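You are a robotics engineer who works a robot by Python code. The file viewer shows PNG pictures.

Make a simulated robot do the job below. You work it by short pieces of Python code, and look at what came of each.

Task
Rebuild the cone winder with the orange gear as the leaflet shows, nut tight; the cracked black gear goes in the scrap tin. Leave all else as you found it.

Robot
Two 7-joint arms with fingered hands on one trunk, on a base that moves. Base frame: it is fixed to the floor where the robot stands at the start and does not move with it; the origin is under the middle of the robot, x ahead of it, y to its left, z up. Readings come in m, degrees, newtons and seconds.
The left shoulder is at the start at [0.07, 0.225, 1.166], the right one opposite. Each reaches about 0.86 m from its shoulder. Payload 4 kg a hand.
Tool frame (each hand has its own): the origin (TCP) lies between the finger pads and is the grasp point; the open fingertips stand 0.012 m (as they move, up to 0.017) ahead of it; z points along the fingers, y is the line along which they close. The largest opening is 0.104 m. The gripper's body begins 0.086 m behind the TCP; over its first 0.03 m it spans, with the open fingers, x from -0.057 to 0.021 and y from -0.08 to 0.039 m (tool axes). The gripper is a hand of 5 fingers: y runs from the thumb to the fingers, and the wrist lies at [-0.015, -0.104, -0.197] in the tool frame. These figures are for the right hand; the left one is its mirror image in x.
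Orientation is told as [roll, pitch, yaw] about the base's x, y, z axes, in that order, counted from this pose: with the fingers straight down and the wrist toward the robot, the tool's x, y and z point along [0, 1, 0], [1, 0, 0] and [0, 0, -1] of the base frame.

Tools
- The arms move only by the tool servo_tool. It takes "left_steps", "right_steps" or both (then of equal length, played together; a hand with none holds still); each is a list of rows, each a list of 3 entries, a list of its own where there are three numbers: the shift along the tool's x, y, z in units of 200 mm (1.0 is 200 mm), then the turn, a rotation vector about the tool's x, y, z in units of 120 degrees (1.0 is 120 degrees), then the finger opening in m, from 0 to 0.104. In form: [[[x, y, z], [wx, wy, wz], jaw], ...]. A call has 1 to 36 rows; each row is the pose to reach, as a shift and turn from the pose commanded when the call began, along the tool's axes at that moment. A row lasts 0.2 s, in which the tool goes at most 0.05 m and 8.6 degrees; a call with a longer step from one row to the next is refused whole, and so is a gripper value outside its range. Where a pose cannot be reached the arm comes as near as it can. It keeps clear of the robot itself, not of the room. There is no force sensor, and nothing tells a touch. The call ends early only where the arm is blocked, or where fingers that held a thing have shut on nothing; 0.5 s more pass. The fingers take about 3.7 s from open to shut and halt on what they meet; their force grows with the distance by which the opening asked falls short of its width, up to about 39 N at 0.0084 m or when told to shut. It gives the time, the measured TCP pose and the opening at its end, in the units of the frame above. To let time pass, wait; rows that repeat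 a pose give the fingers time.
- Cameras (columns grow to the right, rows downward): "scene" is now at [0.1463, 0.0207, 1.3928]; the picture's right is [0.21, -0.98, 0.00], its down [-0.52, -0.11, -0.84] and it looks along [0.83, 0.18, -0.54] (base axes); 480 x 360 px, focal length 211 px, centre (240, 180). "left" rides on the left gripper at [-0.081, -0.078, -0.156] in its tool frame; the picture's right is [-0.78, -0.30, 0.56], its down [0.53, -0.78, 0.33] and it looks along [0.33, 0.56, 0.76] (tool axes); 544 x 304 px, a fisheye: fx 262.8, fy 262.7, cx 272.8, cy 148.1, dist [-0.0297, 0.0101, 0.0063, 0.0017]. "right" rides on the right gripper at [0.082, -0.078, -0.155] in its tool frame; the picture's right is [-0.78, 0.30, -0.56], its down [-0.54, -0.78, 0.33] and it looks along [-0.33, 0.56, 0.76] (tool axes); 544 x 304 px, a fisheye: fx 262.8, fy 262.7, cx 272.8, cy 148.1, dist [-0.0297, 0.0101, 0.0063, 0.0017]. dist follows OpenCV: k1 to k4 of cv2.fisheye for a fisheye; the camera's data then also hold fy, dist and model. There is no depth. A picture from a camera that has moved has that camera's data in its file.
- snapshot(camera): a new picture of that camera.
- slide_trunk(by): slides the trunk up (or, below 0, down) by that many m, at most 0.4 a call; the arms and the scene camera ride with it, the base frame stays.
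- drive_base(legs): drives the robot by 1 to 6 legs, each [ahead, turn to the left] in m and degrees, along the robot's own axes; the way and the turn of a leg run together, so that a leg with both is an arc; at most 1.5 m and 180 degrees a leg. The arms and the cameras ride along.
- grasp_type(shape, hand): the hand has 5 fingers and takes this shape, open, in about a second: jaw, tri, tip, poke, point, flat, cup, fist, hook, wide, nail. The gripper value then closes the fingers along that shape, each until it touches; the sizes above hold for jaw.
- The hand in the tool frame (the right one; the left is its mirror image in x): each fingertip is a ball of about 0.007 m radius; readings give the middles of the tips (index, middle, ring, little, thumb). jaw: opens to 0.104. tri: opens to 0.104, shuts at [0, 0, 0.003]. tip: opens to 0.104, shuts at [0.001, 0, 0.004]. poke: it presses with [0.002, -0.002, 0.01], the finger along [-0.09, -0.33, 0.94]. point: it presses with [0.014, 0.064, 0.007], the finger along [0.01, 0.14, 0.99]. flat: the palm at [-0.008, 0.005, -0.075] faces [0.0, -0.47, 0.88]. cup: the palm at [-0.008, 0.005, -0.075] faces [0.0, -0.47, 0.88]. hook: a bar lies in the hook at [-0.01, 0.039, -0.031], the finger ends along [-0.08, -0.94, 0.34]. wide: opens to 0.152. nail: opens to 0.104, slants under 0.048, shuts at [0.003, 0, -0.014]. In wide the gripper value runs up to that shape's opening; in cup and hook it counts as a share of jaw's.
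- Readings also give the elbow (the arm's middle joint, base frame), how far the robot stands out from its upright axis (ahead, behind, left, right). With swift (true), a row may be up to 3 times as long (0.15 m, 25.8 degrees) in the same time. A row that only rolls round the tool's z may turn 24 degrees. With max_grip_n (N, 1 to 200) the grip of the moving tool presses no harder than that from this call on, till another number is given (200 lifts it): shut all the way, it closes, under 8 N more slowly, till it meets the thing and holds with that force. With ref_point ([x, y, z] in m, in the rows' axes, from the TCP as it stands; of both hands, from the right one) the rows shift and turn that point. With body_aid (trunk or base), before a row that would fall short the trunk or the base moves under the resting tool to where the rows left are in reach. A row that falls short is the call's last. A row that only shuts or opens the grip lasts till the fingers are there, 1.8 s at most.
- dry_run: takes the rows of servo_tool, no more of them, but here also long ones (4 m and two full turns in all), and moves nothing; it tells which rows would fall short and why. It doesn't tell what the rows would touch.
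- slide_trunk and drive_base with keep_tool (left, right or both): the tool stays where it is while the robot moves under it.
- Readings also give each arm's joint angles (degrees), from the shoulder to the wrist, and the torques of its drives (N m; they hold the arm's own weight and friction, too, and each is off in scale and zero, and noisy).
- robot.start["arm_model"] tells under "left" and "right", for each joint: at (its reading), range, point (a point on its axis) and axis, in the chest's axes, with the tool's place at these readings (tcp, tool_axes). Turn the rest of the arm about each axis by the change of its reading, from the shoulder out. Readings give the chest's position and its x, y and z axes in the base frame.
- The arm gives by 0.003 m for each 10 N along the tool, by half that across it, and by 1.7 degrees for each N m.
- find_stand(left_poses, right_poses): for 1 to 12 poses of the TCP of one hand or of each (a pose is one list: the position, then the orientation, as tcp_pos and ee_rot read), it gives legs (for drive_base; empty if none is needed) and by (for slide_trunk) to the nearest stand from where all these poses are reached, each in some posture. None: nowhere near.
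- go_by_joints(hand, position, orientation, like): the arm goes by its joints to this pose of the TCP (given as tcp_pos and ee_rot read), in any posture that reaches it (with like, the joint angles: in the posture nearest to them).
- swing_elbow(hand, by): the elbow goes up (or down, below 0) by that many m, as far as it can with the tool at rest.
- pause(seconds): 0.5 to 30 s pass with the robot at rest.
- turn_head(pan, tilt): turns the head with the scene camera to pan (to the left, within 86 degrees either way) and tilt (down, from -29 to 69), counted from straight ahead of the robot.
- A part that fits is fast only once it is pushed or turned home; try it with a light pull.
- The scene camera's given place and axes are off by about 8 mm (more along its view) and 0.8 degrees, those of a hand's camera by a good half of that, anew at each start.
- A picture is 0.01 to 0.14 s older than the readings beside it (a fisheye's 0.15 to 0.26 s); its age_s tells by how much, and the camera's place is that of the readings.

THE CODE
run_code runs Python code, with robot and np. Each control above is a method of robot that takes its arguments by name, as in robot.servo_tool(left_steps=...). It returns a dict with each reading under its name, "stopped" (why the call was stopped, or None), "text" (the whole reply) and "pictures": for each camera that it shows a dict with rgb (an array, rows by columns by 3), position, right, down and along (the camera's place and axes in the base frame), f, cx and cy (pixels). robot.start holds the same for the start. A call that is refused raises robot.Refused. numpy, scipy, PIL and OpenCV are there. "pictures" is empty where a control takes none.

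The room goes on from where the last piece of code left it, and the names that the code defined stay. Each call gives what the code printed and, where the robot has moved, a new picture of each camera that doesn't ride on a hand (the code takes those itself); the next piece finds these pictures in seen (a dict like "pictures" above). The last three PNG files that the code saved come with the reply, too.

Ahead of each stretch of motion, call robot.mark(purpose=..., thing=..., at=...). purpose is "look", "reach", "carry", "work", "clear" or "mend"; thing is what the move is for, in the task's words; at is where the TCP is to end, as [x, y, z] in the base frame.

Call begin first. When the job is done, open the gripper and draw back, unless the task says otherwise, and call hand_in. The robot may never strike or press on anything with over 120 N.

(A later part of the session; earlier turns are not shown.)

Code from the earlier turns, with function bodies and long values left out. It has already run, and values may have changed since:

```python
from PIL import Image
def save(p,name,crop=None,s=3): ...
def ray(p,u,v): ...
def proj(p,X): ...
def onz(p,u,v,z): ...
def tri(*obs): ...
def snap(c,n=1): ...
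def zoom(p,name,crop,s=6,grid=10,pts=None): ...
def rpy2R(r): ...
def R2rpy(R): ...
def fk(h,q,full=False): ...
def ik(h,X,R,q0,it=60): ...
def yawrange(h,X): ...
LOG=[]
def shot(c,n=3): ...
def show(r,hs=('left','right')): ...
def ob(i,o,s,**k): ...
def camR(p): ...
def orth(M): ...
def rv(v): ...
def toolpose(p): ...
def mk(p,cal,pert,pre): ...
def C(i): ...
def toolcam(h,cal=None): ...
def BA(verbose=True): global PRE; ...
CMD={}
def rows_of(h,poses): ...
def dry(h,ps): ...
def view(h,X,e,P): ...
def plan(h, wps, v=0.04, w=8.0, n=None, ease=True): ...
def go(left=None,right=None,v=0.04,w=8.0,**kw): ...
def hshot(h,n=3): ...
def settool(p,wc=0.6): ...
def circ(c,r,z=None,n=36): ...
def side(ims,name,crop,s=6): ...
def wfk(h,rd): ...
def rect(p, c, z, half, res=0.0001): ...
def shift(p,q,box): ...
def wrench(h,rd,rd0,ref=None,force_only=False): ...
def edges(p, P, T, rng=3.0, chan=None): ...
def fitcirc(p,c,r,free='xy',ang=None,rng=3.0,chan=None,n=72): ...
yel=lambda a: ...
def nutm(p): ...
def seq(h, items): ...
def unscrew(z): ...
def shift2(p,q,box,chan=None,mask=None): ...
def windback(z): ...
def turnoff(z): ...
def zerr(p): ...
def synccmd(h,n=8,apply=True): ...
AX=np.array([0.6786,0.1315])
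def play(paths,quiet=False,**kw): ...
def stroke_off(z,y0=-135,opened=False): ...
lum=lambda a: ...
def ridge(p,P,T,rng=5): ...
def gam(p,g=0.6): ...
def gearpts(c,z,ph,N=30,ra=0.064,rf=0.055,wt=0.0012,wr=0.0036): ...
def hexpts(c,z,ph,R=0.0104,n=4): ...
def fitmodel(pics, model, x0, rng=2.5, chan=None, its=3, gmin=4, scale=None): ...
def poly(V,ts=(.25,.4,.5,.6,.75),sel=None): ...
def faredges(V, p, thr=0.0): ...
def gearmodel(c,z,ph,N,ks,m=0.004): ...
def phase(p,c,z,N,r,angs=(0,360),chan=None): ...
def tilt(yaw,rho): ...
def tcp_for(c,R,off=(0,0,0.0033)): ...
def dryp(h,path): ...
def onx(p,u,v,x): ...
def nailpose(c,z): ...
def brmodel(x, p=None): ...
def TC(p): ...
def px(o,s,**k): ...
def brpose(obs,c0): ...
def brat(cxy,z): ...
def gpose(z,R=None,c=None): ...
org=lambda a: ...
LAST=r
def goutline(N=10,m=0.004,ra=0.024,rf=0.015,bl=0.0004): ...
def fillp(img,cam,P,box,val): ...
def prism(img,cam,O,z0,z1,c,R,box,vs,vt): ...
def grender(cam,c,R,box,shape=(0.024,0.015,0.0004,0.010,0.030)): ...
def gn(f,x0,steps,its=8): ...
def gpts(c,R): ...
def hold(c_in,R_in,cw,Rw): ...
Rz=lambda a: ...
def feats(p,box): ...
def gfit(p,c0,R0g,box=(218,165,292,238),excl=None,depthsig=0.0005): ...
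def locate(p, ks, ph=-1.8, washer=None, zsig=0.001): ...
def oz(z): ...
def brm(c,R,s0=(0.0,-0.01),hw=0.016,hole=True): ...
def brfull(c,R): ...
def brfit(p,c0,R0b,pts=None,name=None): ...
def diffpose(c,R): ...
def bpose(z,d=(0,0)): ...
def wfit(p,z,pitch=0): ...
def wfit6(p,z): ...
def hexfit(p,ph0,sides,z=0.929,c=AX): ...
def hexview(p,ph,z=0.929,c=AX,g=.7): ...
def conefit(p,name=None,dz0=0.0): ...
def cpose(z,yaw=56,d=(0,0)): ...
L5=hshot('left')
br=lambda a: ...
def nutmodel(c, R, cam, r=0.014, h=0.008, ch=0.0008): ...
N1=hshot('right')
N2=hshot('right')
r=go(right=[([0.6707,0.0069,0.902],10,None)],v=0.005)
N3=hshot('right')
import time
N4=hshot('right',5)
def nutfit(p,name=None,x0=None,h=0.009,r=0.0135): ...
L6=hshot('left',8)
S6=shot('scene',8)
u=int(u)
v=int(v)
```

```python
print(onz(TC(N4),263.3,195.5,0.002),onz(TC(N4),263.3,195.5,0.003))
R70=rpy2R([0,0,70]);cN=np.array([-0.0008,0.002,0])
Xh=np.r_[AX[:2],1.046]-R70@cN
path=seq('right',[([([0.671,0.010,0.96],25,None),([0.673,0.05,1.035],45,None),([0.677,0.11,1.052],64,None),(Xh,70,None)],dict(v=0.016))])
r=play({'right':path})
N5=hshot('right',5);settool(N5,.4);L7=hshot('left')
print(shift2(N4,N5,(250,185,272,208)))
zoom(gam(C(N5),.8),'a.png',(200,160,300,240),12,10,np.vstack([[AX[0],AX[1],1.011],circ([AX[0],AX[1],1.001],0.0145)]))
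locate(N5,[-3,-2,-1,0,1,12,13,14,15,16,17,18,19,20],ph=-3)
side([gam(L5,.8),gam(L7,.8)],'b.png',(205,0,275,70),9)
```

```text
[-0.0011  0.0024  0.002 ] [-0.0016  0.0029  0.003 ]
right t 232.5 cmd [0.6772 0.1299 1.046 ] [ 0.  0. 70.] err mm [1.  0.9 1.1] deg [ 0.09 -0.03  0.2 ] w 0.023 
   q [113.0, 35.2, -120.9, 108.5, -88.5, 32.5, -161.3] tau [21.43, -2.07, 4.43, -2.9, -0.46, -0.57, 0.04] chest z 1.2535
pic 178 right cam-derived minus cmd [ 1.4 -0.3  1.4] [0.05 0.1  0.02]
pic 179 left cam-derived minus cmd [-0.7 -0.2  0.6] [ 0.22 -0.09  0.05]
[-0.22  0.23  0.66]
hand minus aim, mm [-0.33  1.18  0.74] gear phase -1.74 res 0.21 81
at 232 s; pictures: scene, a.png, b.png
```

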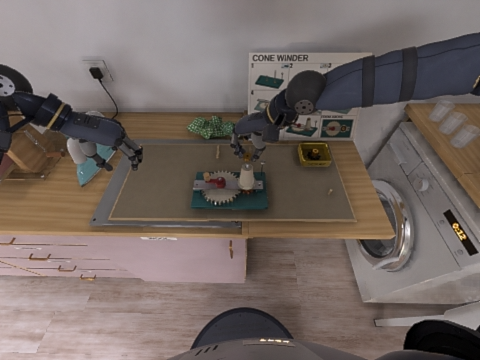

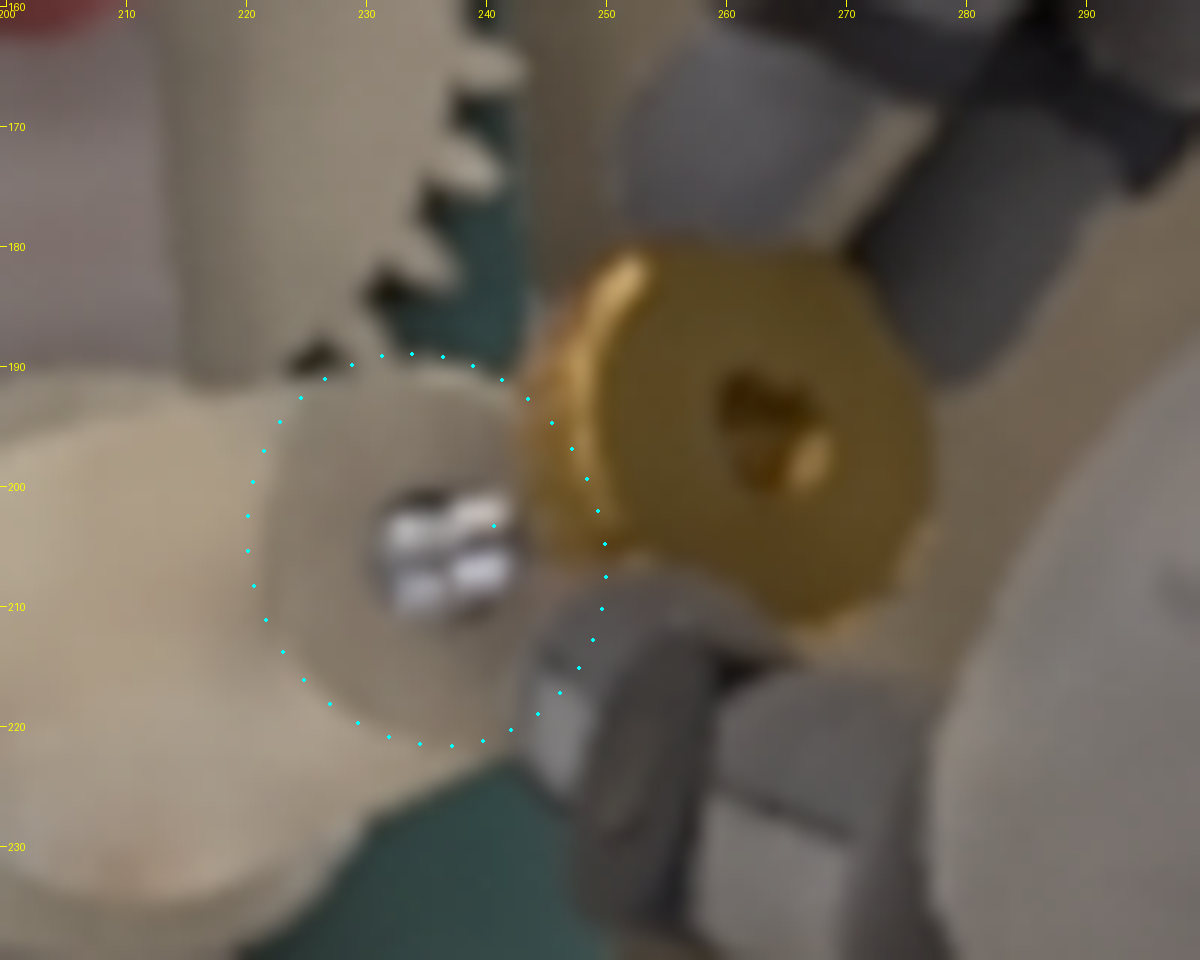

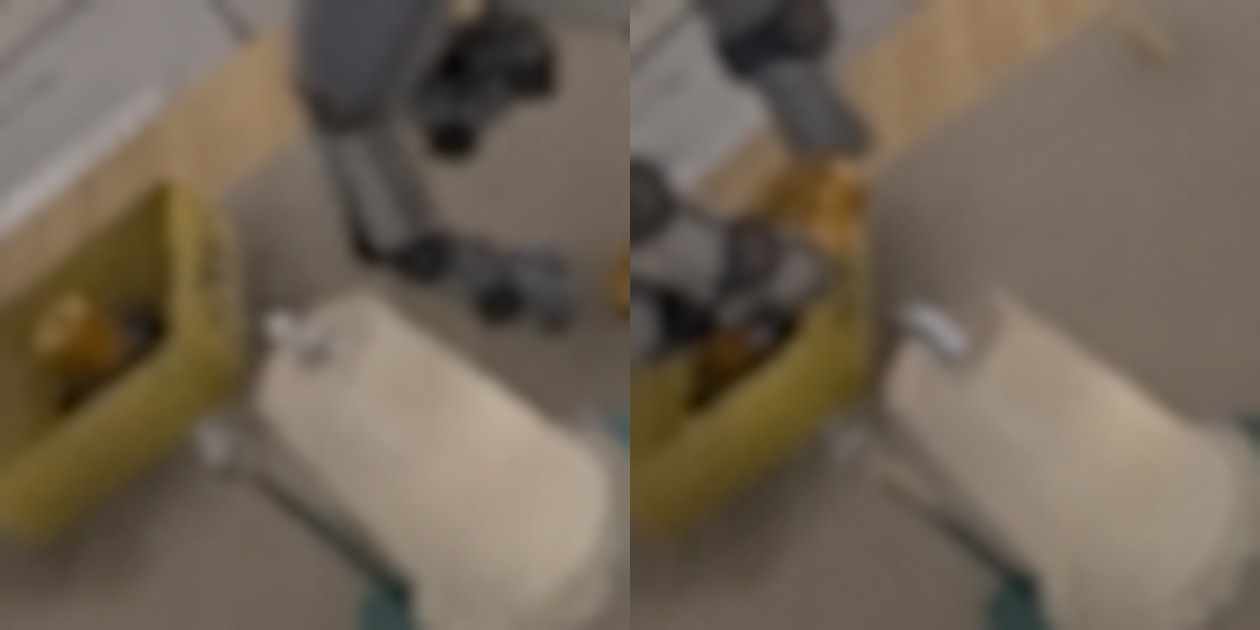

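```python
tipT=onz(TC(N5),241.3,204.4,0.0357);holeT=onz(TC(N5),263.6,195.6,0.0025);print(tipT,holeT)
def conetop(p,ang):
    zt=p['cmd'][0][2]+zerr(p)*0.7-1.001
    v,e=fitcirc(TC(p),[0,0.001,zt],0.0143,'xy',ang=ang,rng=3.0);return v,e
ct5,e=conetop(N5,np.arange(-90,110,5));print(ct5,e)
d=R70@np.r_[(tipT-holeT)[:2],0];print(d*1e3)
X=CMD['right'][0]+d;X[2]=1.026
r=go(right=[(X,70,None)],v=0.006)
N6=hshot('right',5);settool(N6,.4)
ct6,e=conetop(N6,np.arange(-75,50,5));print(ct6,e)
tip6=tipT[:2]+(ct6[:2]-ct5[:2]);print('tip - hole, tool mm',(tip6-holeT[:2])*1e3)
zoom(gam(TC(N6),.8),'a.png',(200,160,300,240),12,10,circ(ct6[:3],0.0143))
locate(N6,[-3,-2,-1,0,1,12,13,14,15,16,17,18,19,20],ph=-2)
```

```text
[-0.001   0.001   0.0357] [-0.0016  0.0028  0.0025]
[-0.0009  0.0015  0.0456  0.0143] 0.1
[-1.1588 -1.4264  0.    ]
right t 233.8 cmd [0.676  0.1285 1.026 ] [ 0.  0. 70.] err mm [ 0.7  0.7 -0.9] deg [0.  0.  0.1] w 0.023 
   q [111.6, 34.7, -123.3, 108.7, -92.5, 29.7, -158.6] tau [22.37, -1.7, 4.25, -2.29, -0.63, -0.71, 0.08] chest z 1.2537
pic 180 right cam-derived minus cmd [ 0.4 -0.5 -1.4] [0.1  0.19 0.07]
[-0.0016  0.0039  0.0244  0.0143] 0.1
tip - hole, tool mm [-0.1168  0.6012]
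hand minus aim, mm [-0.79  0.34 -0.68] gear phase -2.01 res 0.11 83
at 234 s; pictures: scene, a.png
```

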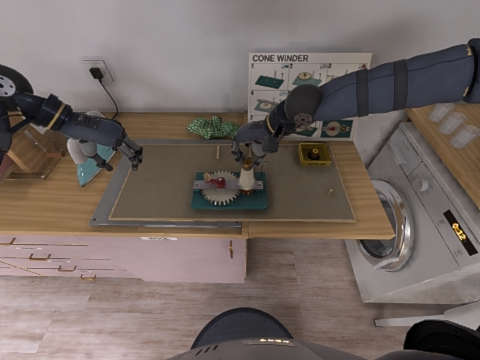

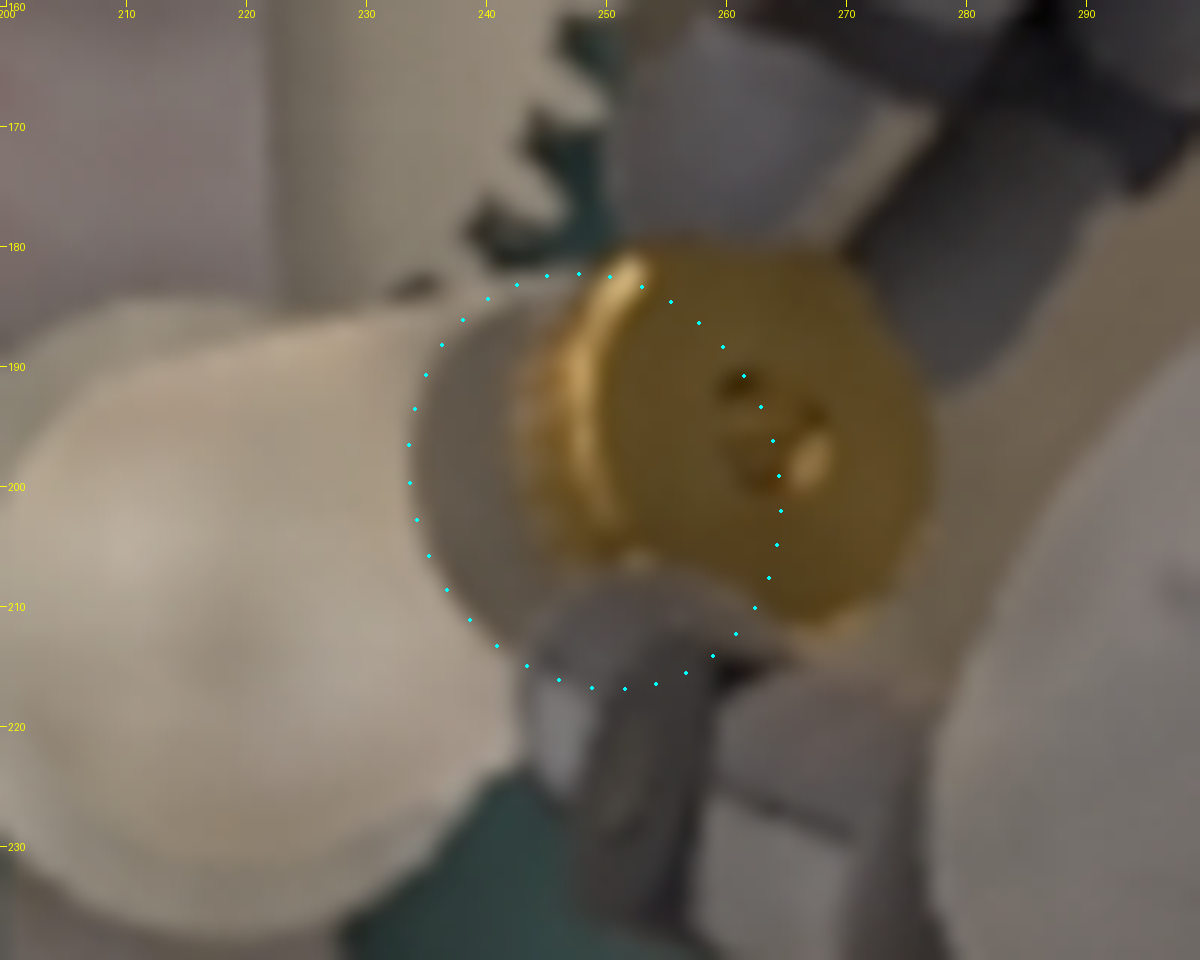

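```python
X=CMD['right'][0]+R70@[-0.0001,0.0006,0];X1=X.copy();X1[2]=1.0245;X[2]=1.0165
r=go(right=[(X1,70,None),(X,70,None)],v=0.0022)
N7=hshot('right',5);settool(N7,.4);print(zerr(N7))
ct7,e=conetop(N7,np.arange(-65,30,5));print(ct7,e)
side([gam(LOG[42],.7),gam(N6,.7),gam(N7,.7)],'a.png',(225,160,295,230),7)
locate(N7,[-3,-2,-1,0,1,12,13,14,15,16,17,18,19,20],ph=-2)
L8=hshot('left');side([gam(LOG[35],.8),gam(L8,.8)],'b.png',(205,0,275,70),9)
s=shot('scene');zoom(s,'c.png',(225,135,275,195),14)
```

```text
right t 235.3 cmd [0.6763 0.129  1.0165] [ 0.  0. 70.] err mm [-0.9  1.3  4.2] deg [ 0.28 -0.1   0.1 ] w 0.0227 
   q [110.9, 34.4, -123.5, 108.6, -94.1, 29.0, -157.6] tau [17.74, -2.32, 2.05, -2.44, -0.75, 0.29, 0.01] chest z 1.255
pic 181 right cam-derived minus cmd [-0.3  0.5  5.3] [ 0.32 -0.16  0.01]
0.003962181086360594
[-0.0021  0.0016  0.0183  0.0143] 0.1
hand minus aim, mm [-0.85  2.17  2.84] gear phase -2.23 res 0.29 83
pic 182 left cam-derived minus cmd [-1.5 -0.2  0.9] [ 0.22 -0.14  0.09]
at 235 s; pictures: scene, a.png, b.png, c.png
```

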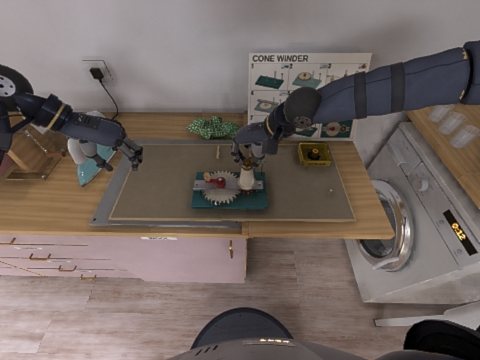

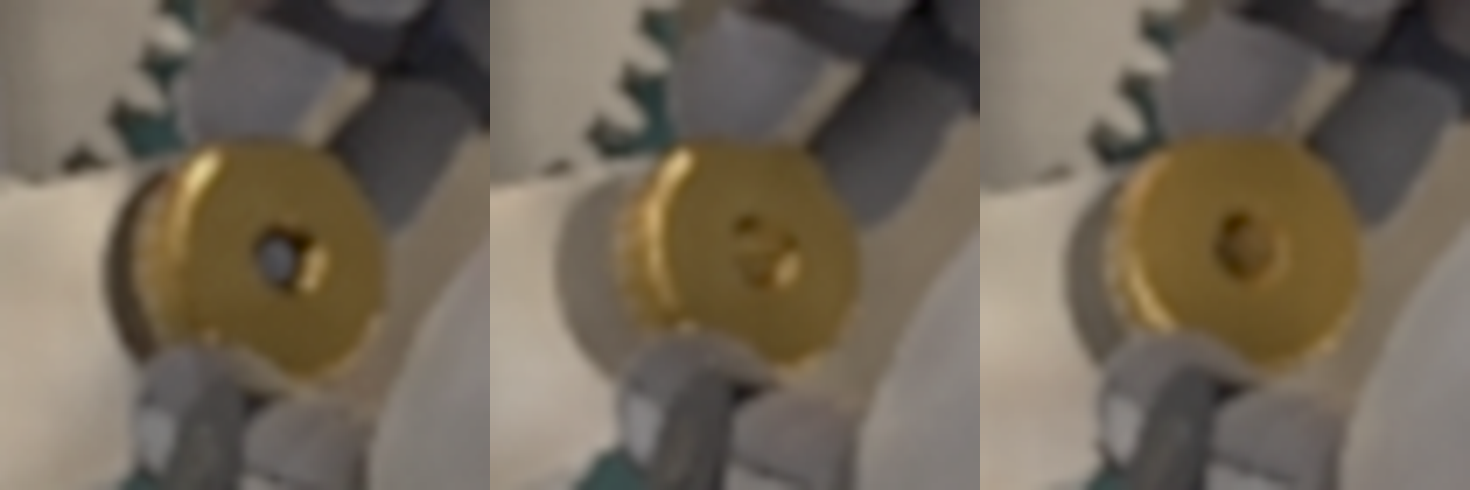

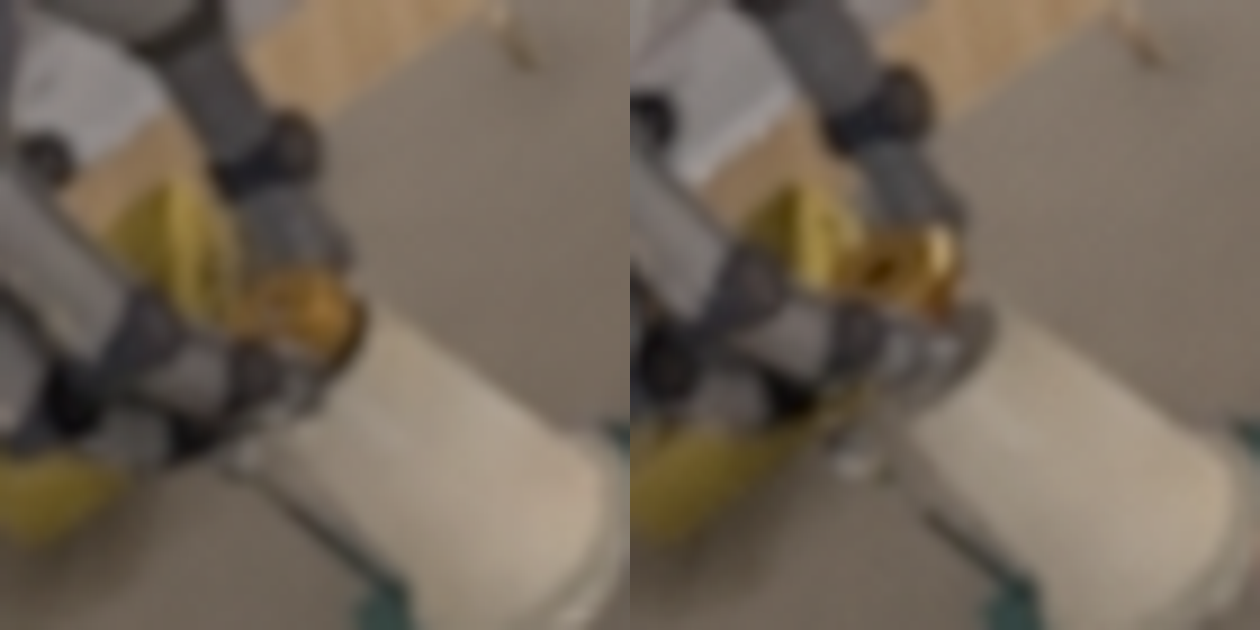

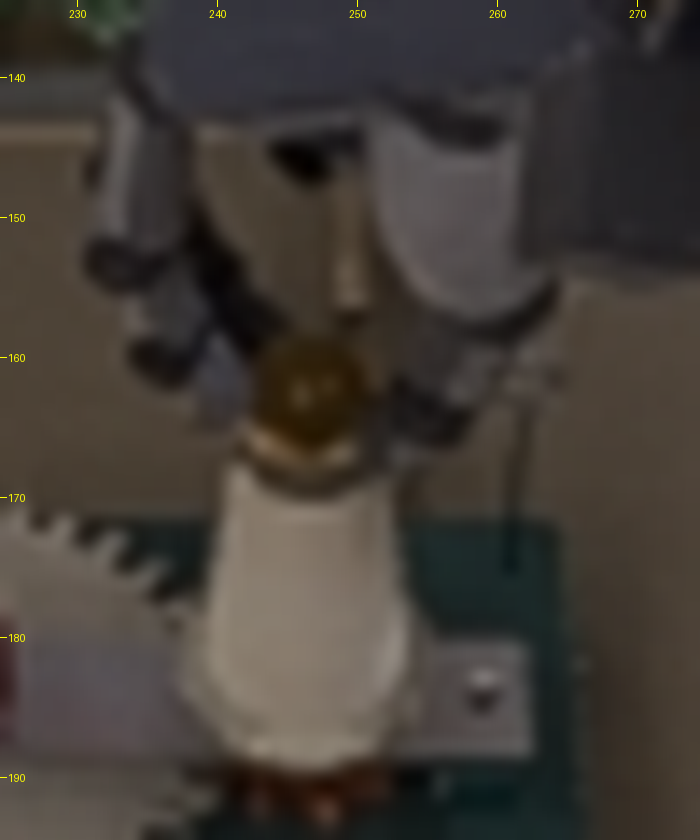

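```python
L8=hshot('left',8);S8=shot('scene',8);settool(L8,.4);settool(L7,.4)
axis=np.array([[AX[0],AX[1],z] for z in (1.001,1.011,1.02,1.03,1.044)])
for p,n in ((L7,'t1.png'),(L8,'t2.png')):
    zoom(gam(C(p),.7),n,(212,10,256,54),15,5,np.vstack([axis,circ(axis[0],0.0143,n=16)]))
Image.fromarray(np.hstack([np.array(Image.open(n)) for n in ('t1.png','t2.png')])).save('a.png')
zoom(gam(C(S8),.6),'b.png',(232,150,262,180),28,5,np.vstack([axis,circ(axis[0],0.0143,n=16)]))
zoom(gam(TC(N7),.7),'c.png',(230,170,285,222),18,5)
```

```text
pic 184 left cam-derived minus cmd [-1.5 -0.2  0.9] [ 0.22 -0.14  0.09]
at 235 s; pictures: a.png, b.png, c.png
```

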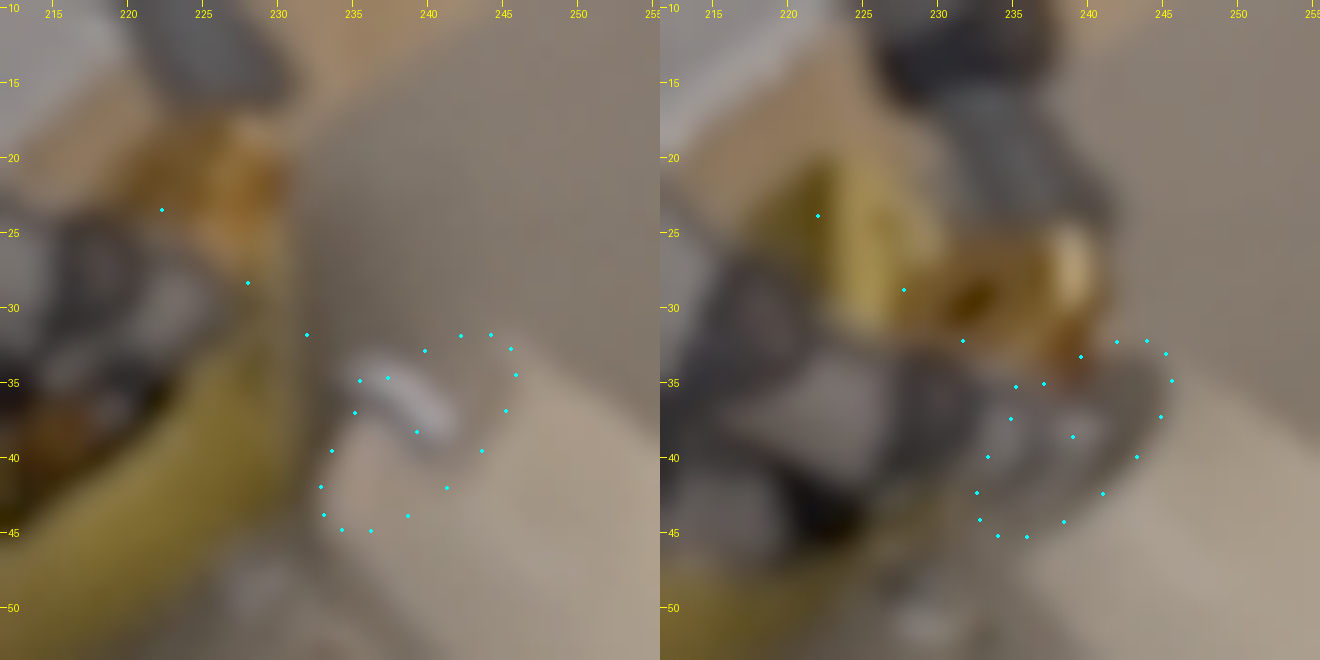

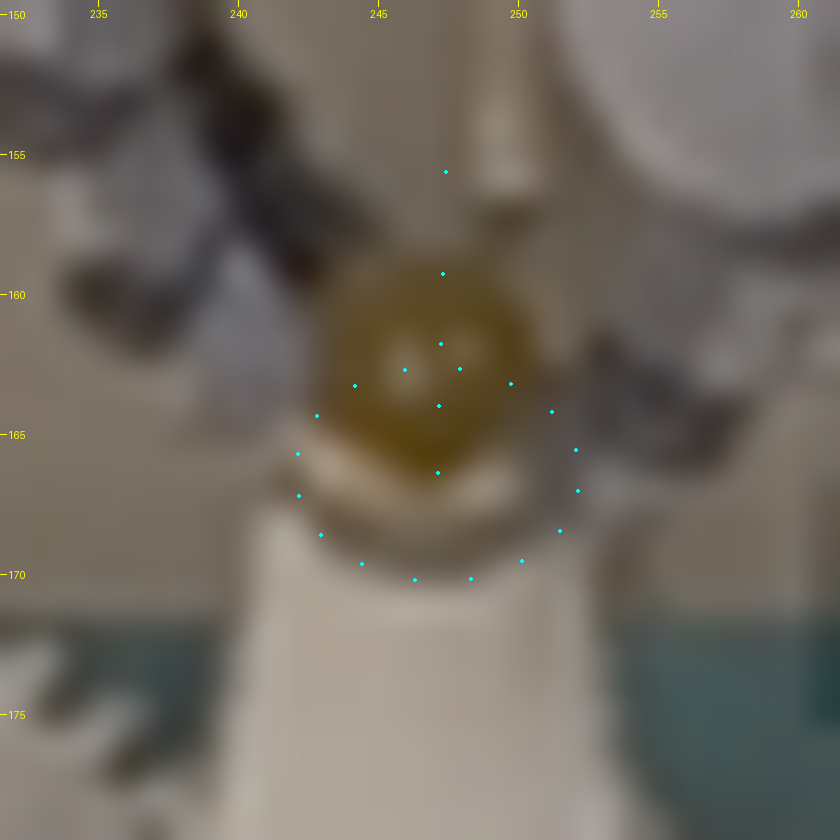

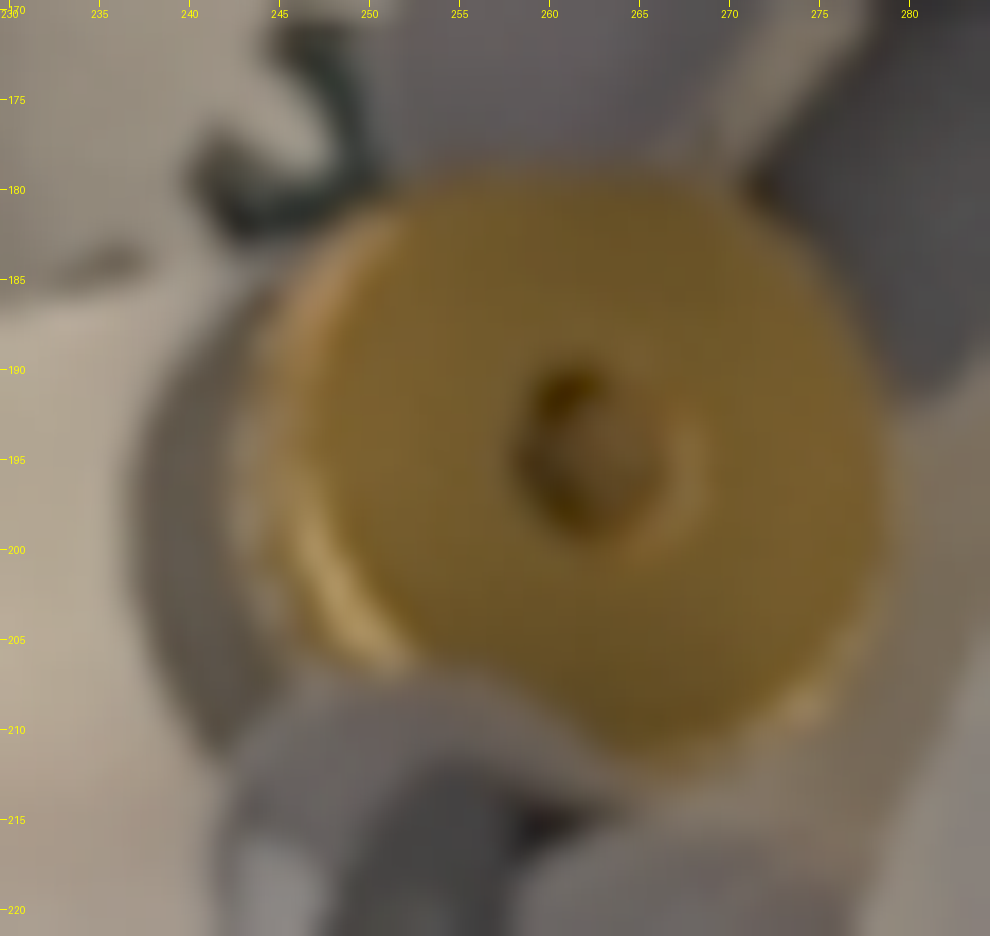

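```python
X,ph=locate(N7,[-3,-2,-1,0,1,12,13,14,15,16,17,18,19,20],ph=-2)
N7b=dict(N7);N7b['tool']=(X+[0,0,0.0008],N7['tool'][1])
cr=C(N7b)
v,e=fitcirc(cr,[AX[0],AX[1],1.001],0.0143,'xy',ang=np.arange(130,225,5));print('cone top by right cam',(v[:2]-AX[:2])*1e3,e)
H,res=tri((cr,263.0,194.8),(C(L8),232.3-0.6,29.6+0.3));print((H-[AX[0],AX[1],1.011])*1e3,res)
H,res=tri((cr,263.0,194.8),(C(L8),232.3-0.6,29.6+0.3),(C(S8),246.6+0.3,162.3-0.2));print((H-[AX[0],AX[1],1.011])*1e3,res)
for z in (1.017,1.018,1.019,1.020,1.021):
    print(z,((onz(cr,263.0,194.8,z)[:2]-v[:2])*1e3).round(1),((onz(C(L8),231.7,29.9,z)[:2]-AX[:2])*1e3).round(1),((onz(C(S8),246.9,162.1,z)[:2]-AX[:2])*1e3).round(1))
side([gam(LOG[i],.7) for i in (41,42,43)],'a.png',(230,170,285,222),9)
side([gam(LOG[i],.7) for i in (21,38,40)],'b.png',(230,170,285,222),9)
```

```text
hand minus aim, mm [-0.85  2.17  2.84] gear phase -2.23 res 0.29 83
cone top by right cam [-0.1863  0.6783] 0.11
[-4.3918  0.509  13.0648] [0.0007, 0.0007]
[-4.4451  0.4125 12.8996] [0.0005, 0.0008, 0.0003]
1.017 [-0.6  1.7] [  3.9 -11.8] [1.4 1.2]
1.018 [-1.2  1.4] [  2.9 -10.2] [0.5 1. ]
1.019 [-1.9  1.1] [ 1.8 -8.5] [-0.4  0.9]
1.02 [-2.5  0.8] [ 0.8 -6.8] [-1.3  0.8]
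1.021 [-3.1  0.5] [-0.3 -5.1] [-2.2  0.6]
at 235 s; pictures: a.png, b.png
```

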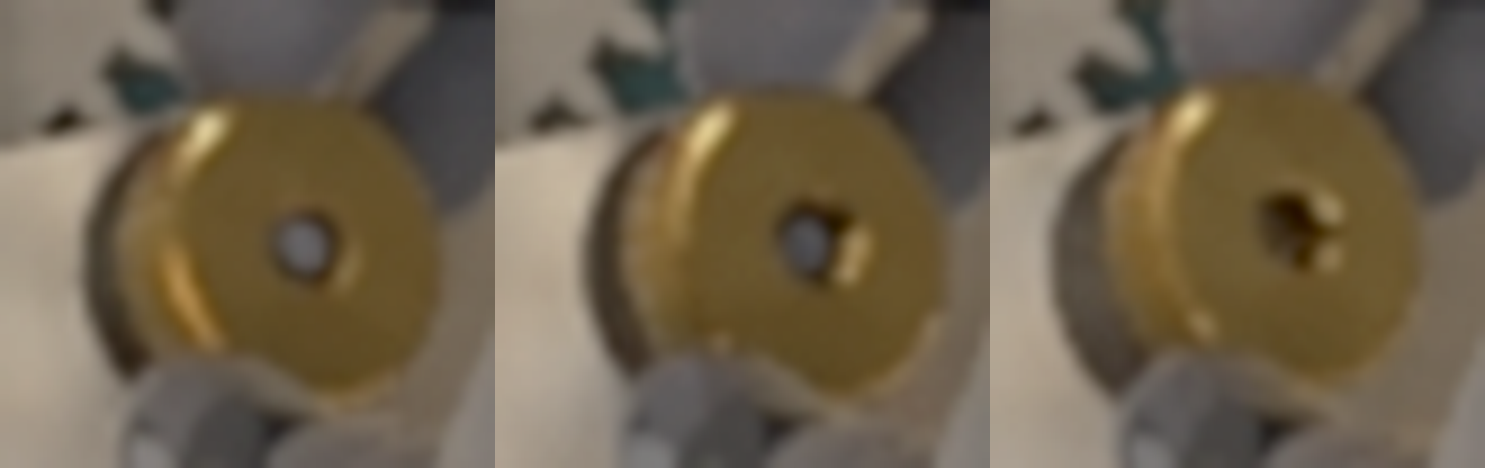

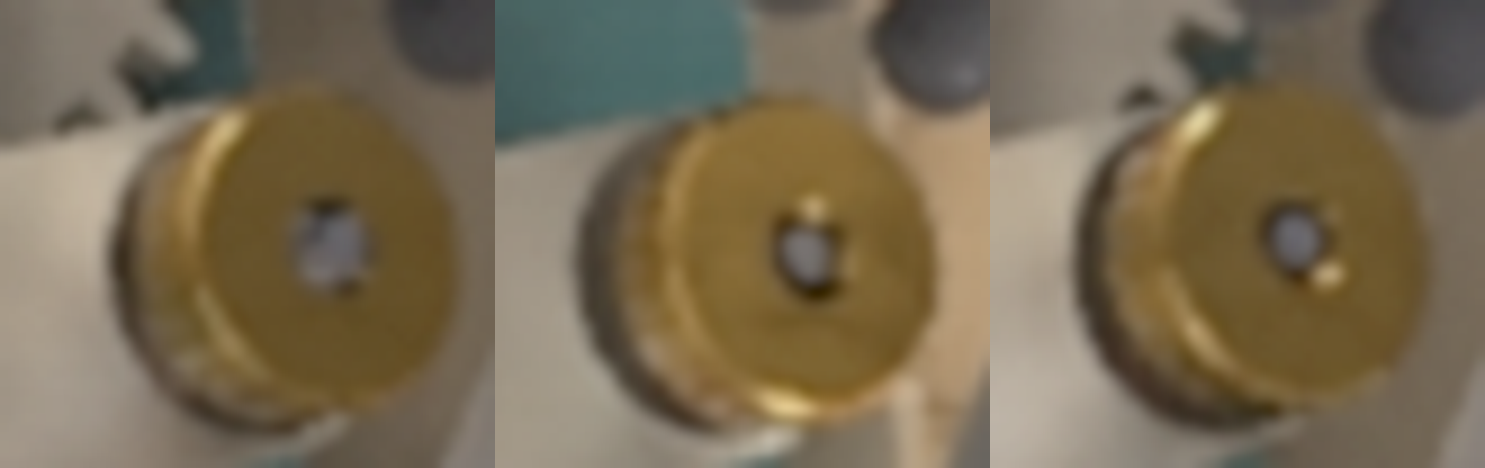

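```python
robot.mark(purpose='mend',thing='nut',at=[0.6783,0.1297,1.017])
r=go(right=[([0.6772,0.1293,1.0185],70,None),([0.6784,0.1297,1.0185],70,None)],v=0.0012)
N8=hshot('right',5);settool(N8,.4);print(zerr(N8))
ct8,e=conetop(N8,np.arange(-65,30,5));print(ct8,e)
side([gam(LOG[42],.7),gam(N7,.7),gam(N8,.7)],'a.png',(230,170,285,222),9)
locate(N8,[-3,-2,-1,0,1,12,13,14,15,16,17,18,19,20],ph=-2)
L9=hshot('left',6);settool(L9,.4);S9=shot('scene',6)
zoom(gam(C(L9),.7),'b.png',(212,10,256,54),15,5,np.vstack([axis,circ(axis[0],0.0143,n=16)]))
zoom(gam(C(S9),.6),'c.png',(232,150,262,180),24,5,np.vstack([axis,circ(axis[0],0.0143,n=16)]))
```

```text
right t 236.3 cmd [0.6784 0.1297 1.0185] [ 0.  0. 70.] err mm [-0.7 -0.9 -0.3] deg [-0.09  0.03  0.1 ] w 0.0219 
   q [110.4, 34.2, -123.4, 107.8, -93.0, 29.1, -158.9] tau [22.58, -1.76, 4.45, -2.99, -0.73, -0.65, 0.0] chest z 1.2552
pic 186 right cam-derived minus cmd [ 0.  -0.4 -0.7] [0.12 0.11 0.02]
-0.00019524520019498226
[-0.001   0.0025  0.0174  0.0143] 0.09
hand minus aim, mm [-1.78 -0.54 -0.3 ] gear phase -2.06 res 0.11 82
pic 187 left cam-derived minus cmd [0.2 0.1 1.3] [ 0.24 -0.19  0.15]
at 236 s; pictures: scene, a.png, b.png, c.png
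```

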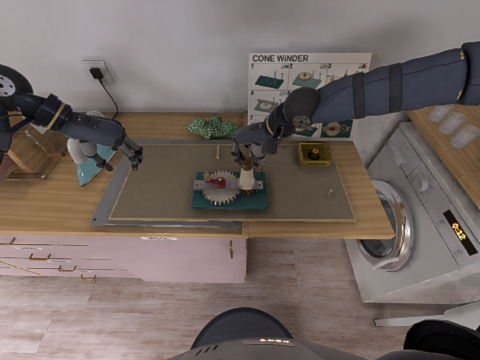

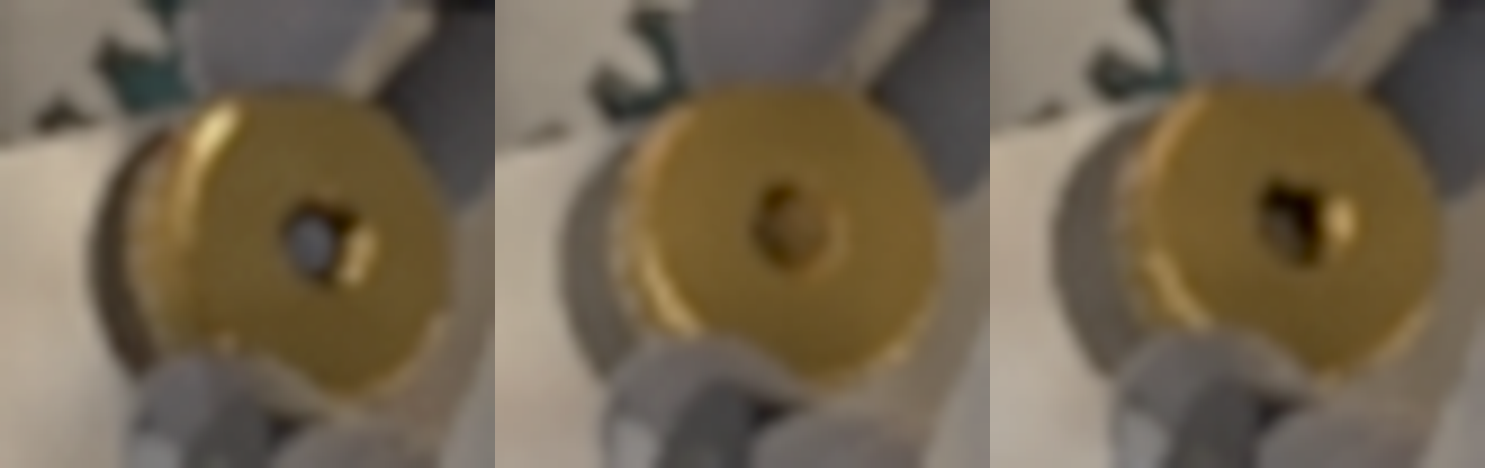

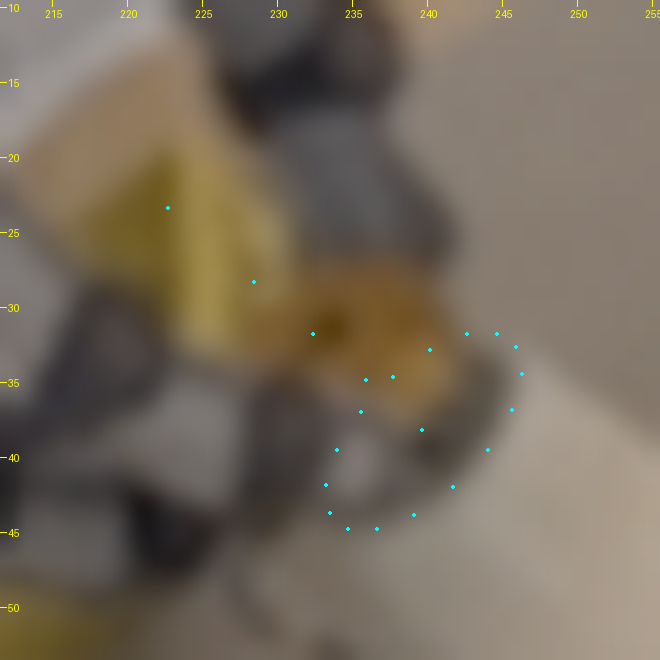

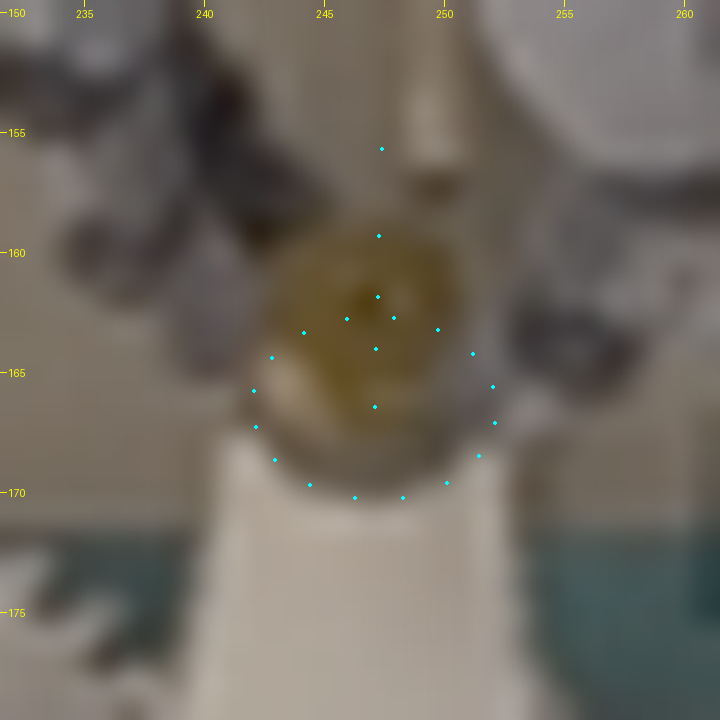

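```python
robot.mark(purpose='carry',thing='nut',at=[0.6788,0.1305,1.0135])
r=go(right=[([0.6790,0.1302,1.0165],70,None),([0.6790,0.1305,1.0132],70,None)],v=0.002)
N9=hshot('right',5);settool(N9,.4);print(zerr(N9))
ct9,e=conetop(N9,np.arange(-65,30,5));print(ct9,e)
side([gam(LOG[42],.7),gam(N8,.7),gam(N9,.7)],'a.png',(230,170,285,222),9)
locate(N9,[-3,-2,-1,0,1,12,13,14,15,16,17,18,19,20],ph=-2)
for i in (25,34,37,39,41,42,43):
    settool(LOG[i],.4);print(i,LOG[i]['cmd'][0],end=' ');locate(LOG[i],[-3,-2,-1,0,1,12,13,14,15,16,17,18,19,20],ph=-2)
```

```text
right t 237.3 cmd [0.679  0.1305 1.0132] [ 0.  0. 70.] err mm [0.1 0.2 2.1] deg [0.22 0.03 0.  ] w 0.0205 
   q [110.0, 33.9, -123.5, 107.4, -93.7, 28.8, -158.4] tau [21.51, -2.35, 4.0, -3.13, -0.9, -0.88, 0.05] chest z 1.2549
pic 189 right cam-derived minus cmd [1.2 0.3 2.4] [ 0.14  0.01 -0.01]
0.0019261590802426287
[0.0004 0.0006 0.0135 0.0143] 0.0
hand minus aim, mm [-0.82 -0.01  1.35] gear phase -2.13 res 0.1 82
25 [0.6784 0.1315 1.0112] hand minus aim, mm [-0.47 -0.66 -0.07] gear phase -2.01 res 0.2 82
34 [0.6784 0.1315 1.0147] hand minus aim, mm [ 0.76 -1.34 -1.39] gear phase -1.55 res 0.1 82
37 [0.6784 0.1315 1.0152] hand minus aim, mm [-0.22 -1.86 -1.44] gear phase -2.03 res 0.1 79
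39 [0.6784 0.1315 1.0157] hand minus aim, mm [-0.45 -0.82 -1.7 ] gear phase -2.09 res 0.1 81
41 [0.6786 0.1315 1.0162] hand minus aim, mm [-0.36 -1.31 -1.55] gear phase -1.82 res 0.1 82
42 [0.6786 0.1315 1.0167] hand minus aim, mm [ 1.33 -0.82 -1.98] gear phase -0.37 res 0.11 83
43 [0.6786 0.1315 1.0173] hand minus aim, mm [ 0.27 -1.16 -0.36] gear phase -2.02 res 0.11 82
at 237 s; pictures: scene, a.png
```

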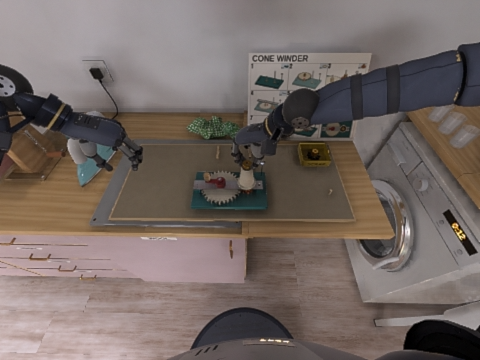

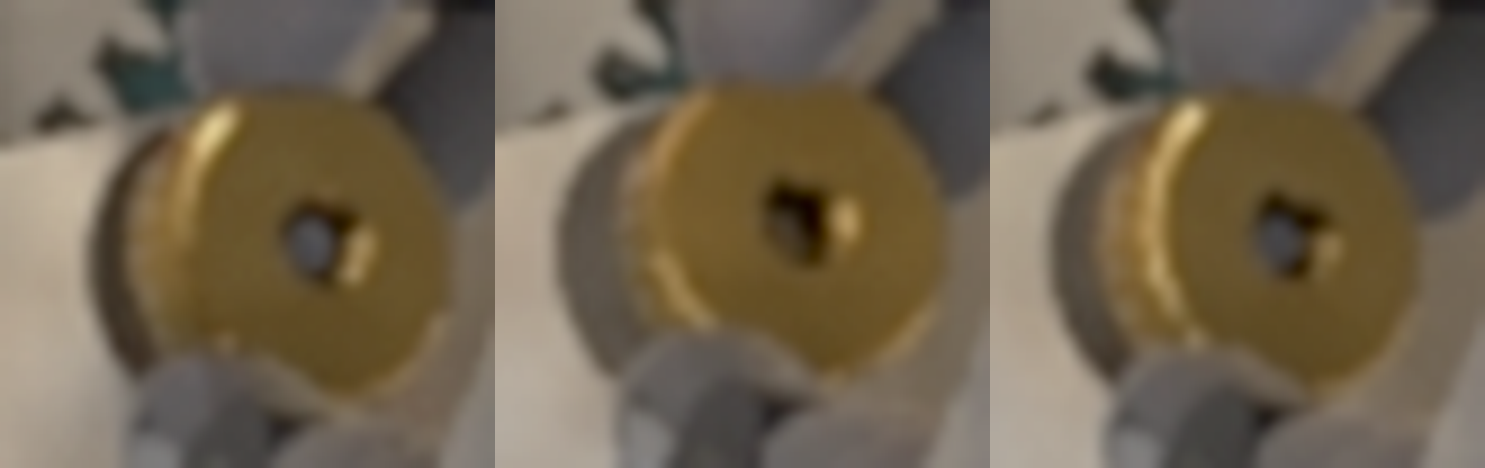

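```python
def rollrows(a0,a1,z0,z1,jaw,w=20):
    n=int(np.ceil(abs(a1-a0)/w))+1;wt=np.ones(n);wt[0]=wt[-1]=.5;u=np.cumsum(wt)/wt.sum()
    return [[[0,0,float((z0+(z1-z0)*t)/0.2)],[0,0,float((a0+(a1-a0)*t)/120)],jaw] for t in u]
print(robot.dry_run(right_steps=rollrows(0,230,0,0.0006,0.017)+rollrows(230,0,0.0006,0.0006,0.04))['text'].split('\n')[0])
```

```text
every row is in reach
at 237 s; pictures: scene
```

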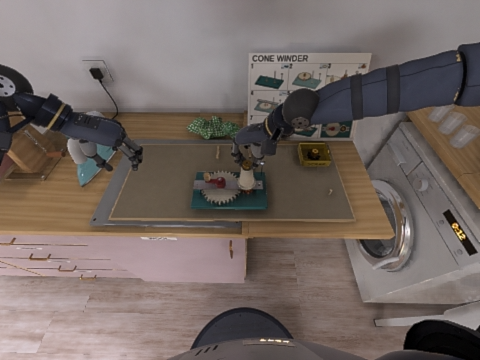

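```python
YAW=70.0
def nutrun(items,**kw):
    # items: (pos or None, yaw or None, jaw, degrees a row); rows are built with unwrapped roll angles
    global YAW,LAST
    X0,R0_,_=CMD['right'];X=X0.copy();y=YAW;rows=[]
    for P,y1,jaw,w in items:
        P=X if P is None else np.array(P,float);y1=y if y1 is None else y1
        n=max(1,int(np.ceil(abs(y1-y)/w)));wt=np.ones(n)
        if n>3: wt=np.ones(n+1);wt[0]=wt[-1]=.5
        for t in np.cumsum(wt)/wt.sum():
            rows.append([(R0_.T@(X+(P-X)*t-X0)/0.2).tolist(),[0,0,float((YAW-(y+(y1-y)*t))/120)],float(jaw)])
        X=P;y=y1
    assert len(rows)<=36
    r=robot.servo_tool(right_steps=rows,**kw);LAST=r
    CMD['right']=[X,rpy2R([0,0,y]),items[-1][2]];YAW=y
    bad=[l for l in r['text'].split('\n') if 'out of reach' in l or 'short' in l]
    print('t',r['clock'],'cmd',X,y,'err',((np.array(r['right_tcp_pos'])-X)*1e3).round(1),r['right_ee_rot'],'w',r['right_width'],'tau',r['right_joint torques'],'q',r['right_joint angles'])
    if r['stopped'] or bad:
        print(r['stopped'],bad,r['text']);synccmd('right');raise RuntimeError('ended early')
    return r
robot.mark(purpose='work',thing='nut',at=[AX[0],AX[1],1.011])
r=nutrun([([0.6787,0.1312,1.0130],64,0.017,8),([0.6787,0.1312,1.0124],-150,0.017,14)],max_grip_n=12)
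M1=hshot('right',5);print(zerr(M1),nutm(M1),nutm(N9),nutm(LOG[42]),nutm(LOG[41]))
side([gam(N9,.7),gam(M1,.7)],'a.png',(230,170,285,222),9)
L10=hshot('left',4);side([gam(L9,.8),gam(L10,.8)],'b.png',(205,0,305,125),6)
```

```text
t 241.3 cmd [0.6787 0.1312 1.0124] -150 err [0.3 2.1 1.9] [0.0, -0.2, -150.1] w 0.0214 tau [23.77, -0.4, 2.39, -1.87, 0.37, 0.97, 0.08] q [94.2, 2.7, -109.1, 53.2, -54.5, 108.8, 34.6]
pic 190 right cam-derived minus cmd [1.1 1.3 0.2] [-0.12  0.05 -0.12]
0.001559635310909746 ('nut top', np.float64(-0.4), 0.6, 'flange', np.float64(77.8), 0.19) ('nut top', np.float64(1.5), 0.45, 'flange', np.float64(82.1), 0.63) ('nut top', np.float64(-1.3), 0.8, 'flange', np.float64(77.6), 0.19) ('nut top', np.float64(0.0), 0.52, 'flange', np.float64(78.1), 0.2)
pic 191 left cam-derived minus cmd [-0.2 -0.5  0.1] [ 0.05 -0.06  0.05]
at 241 s; pictures: scene, a.png, b.png
```

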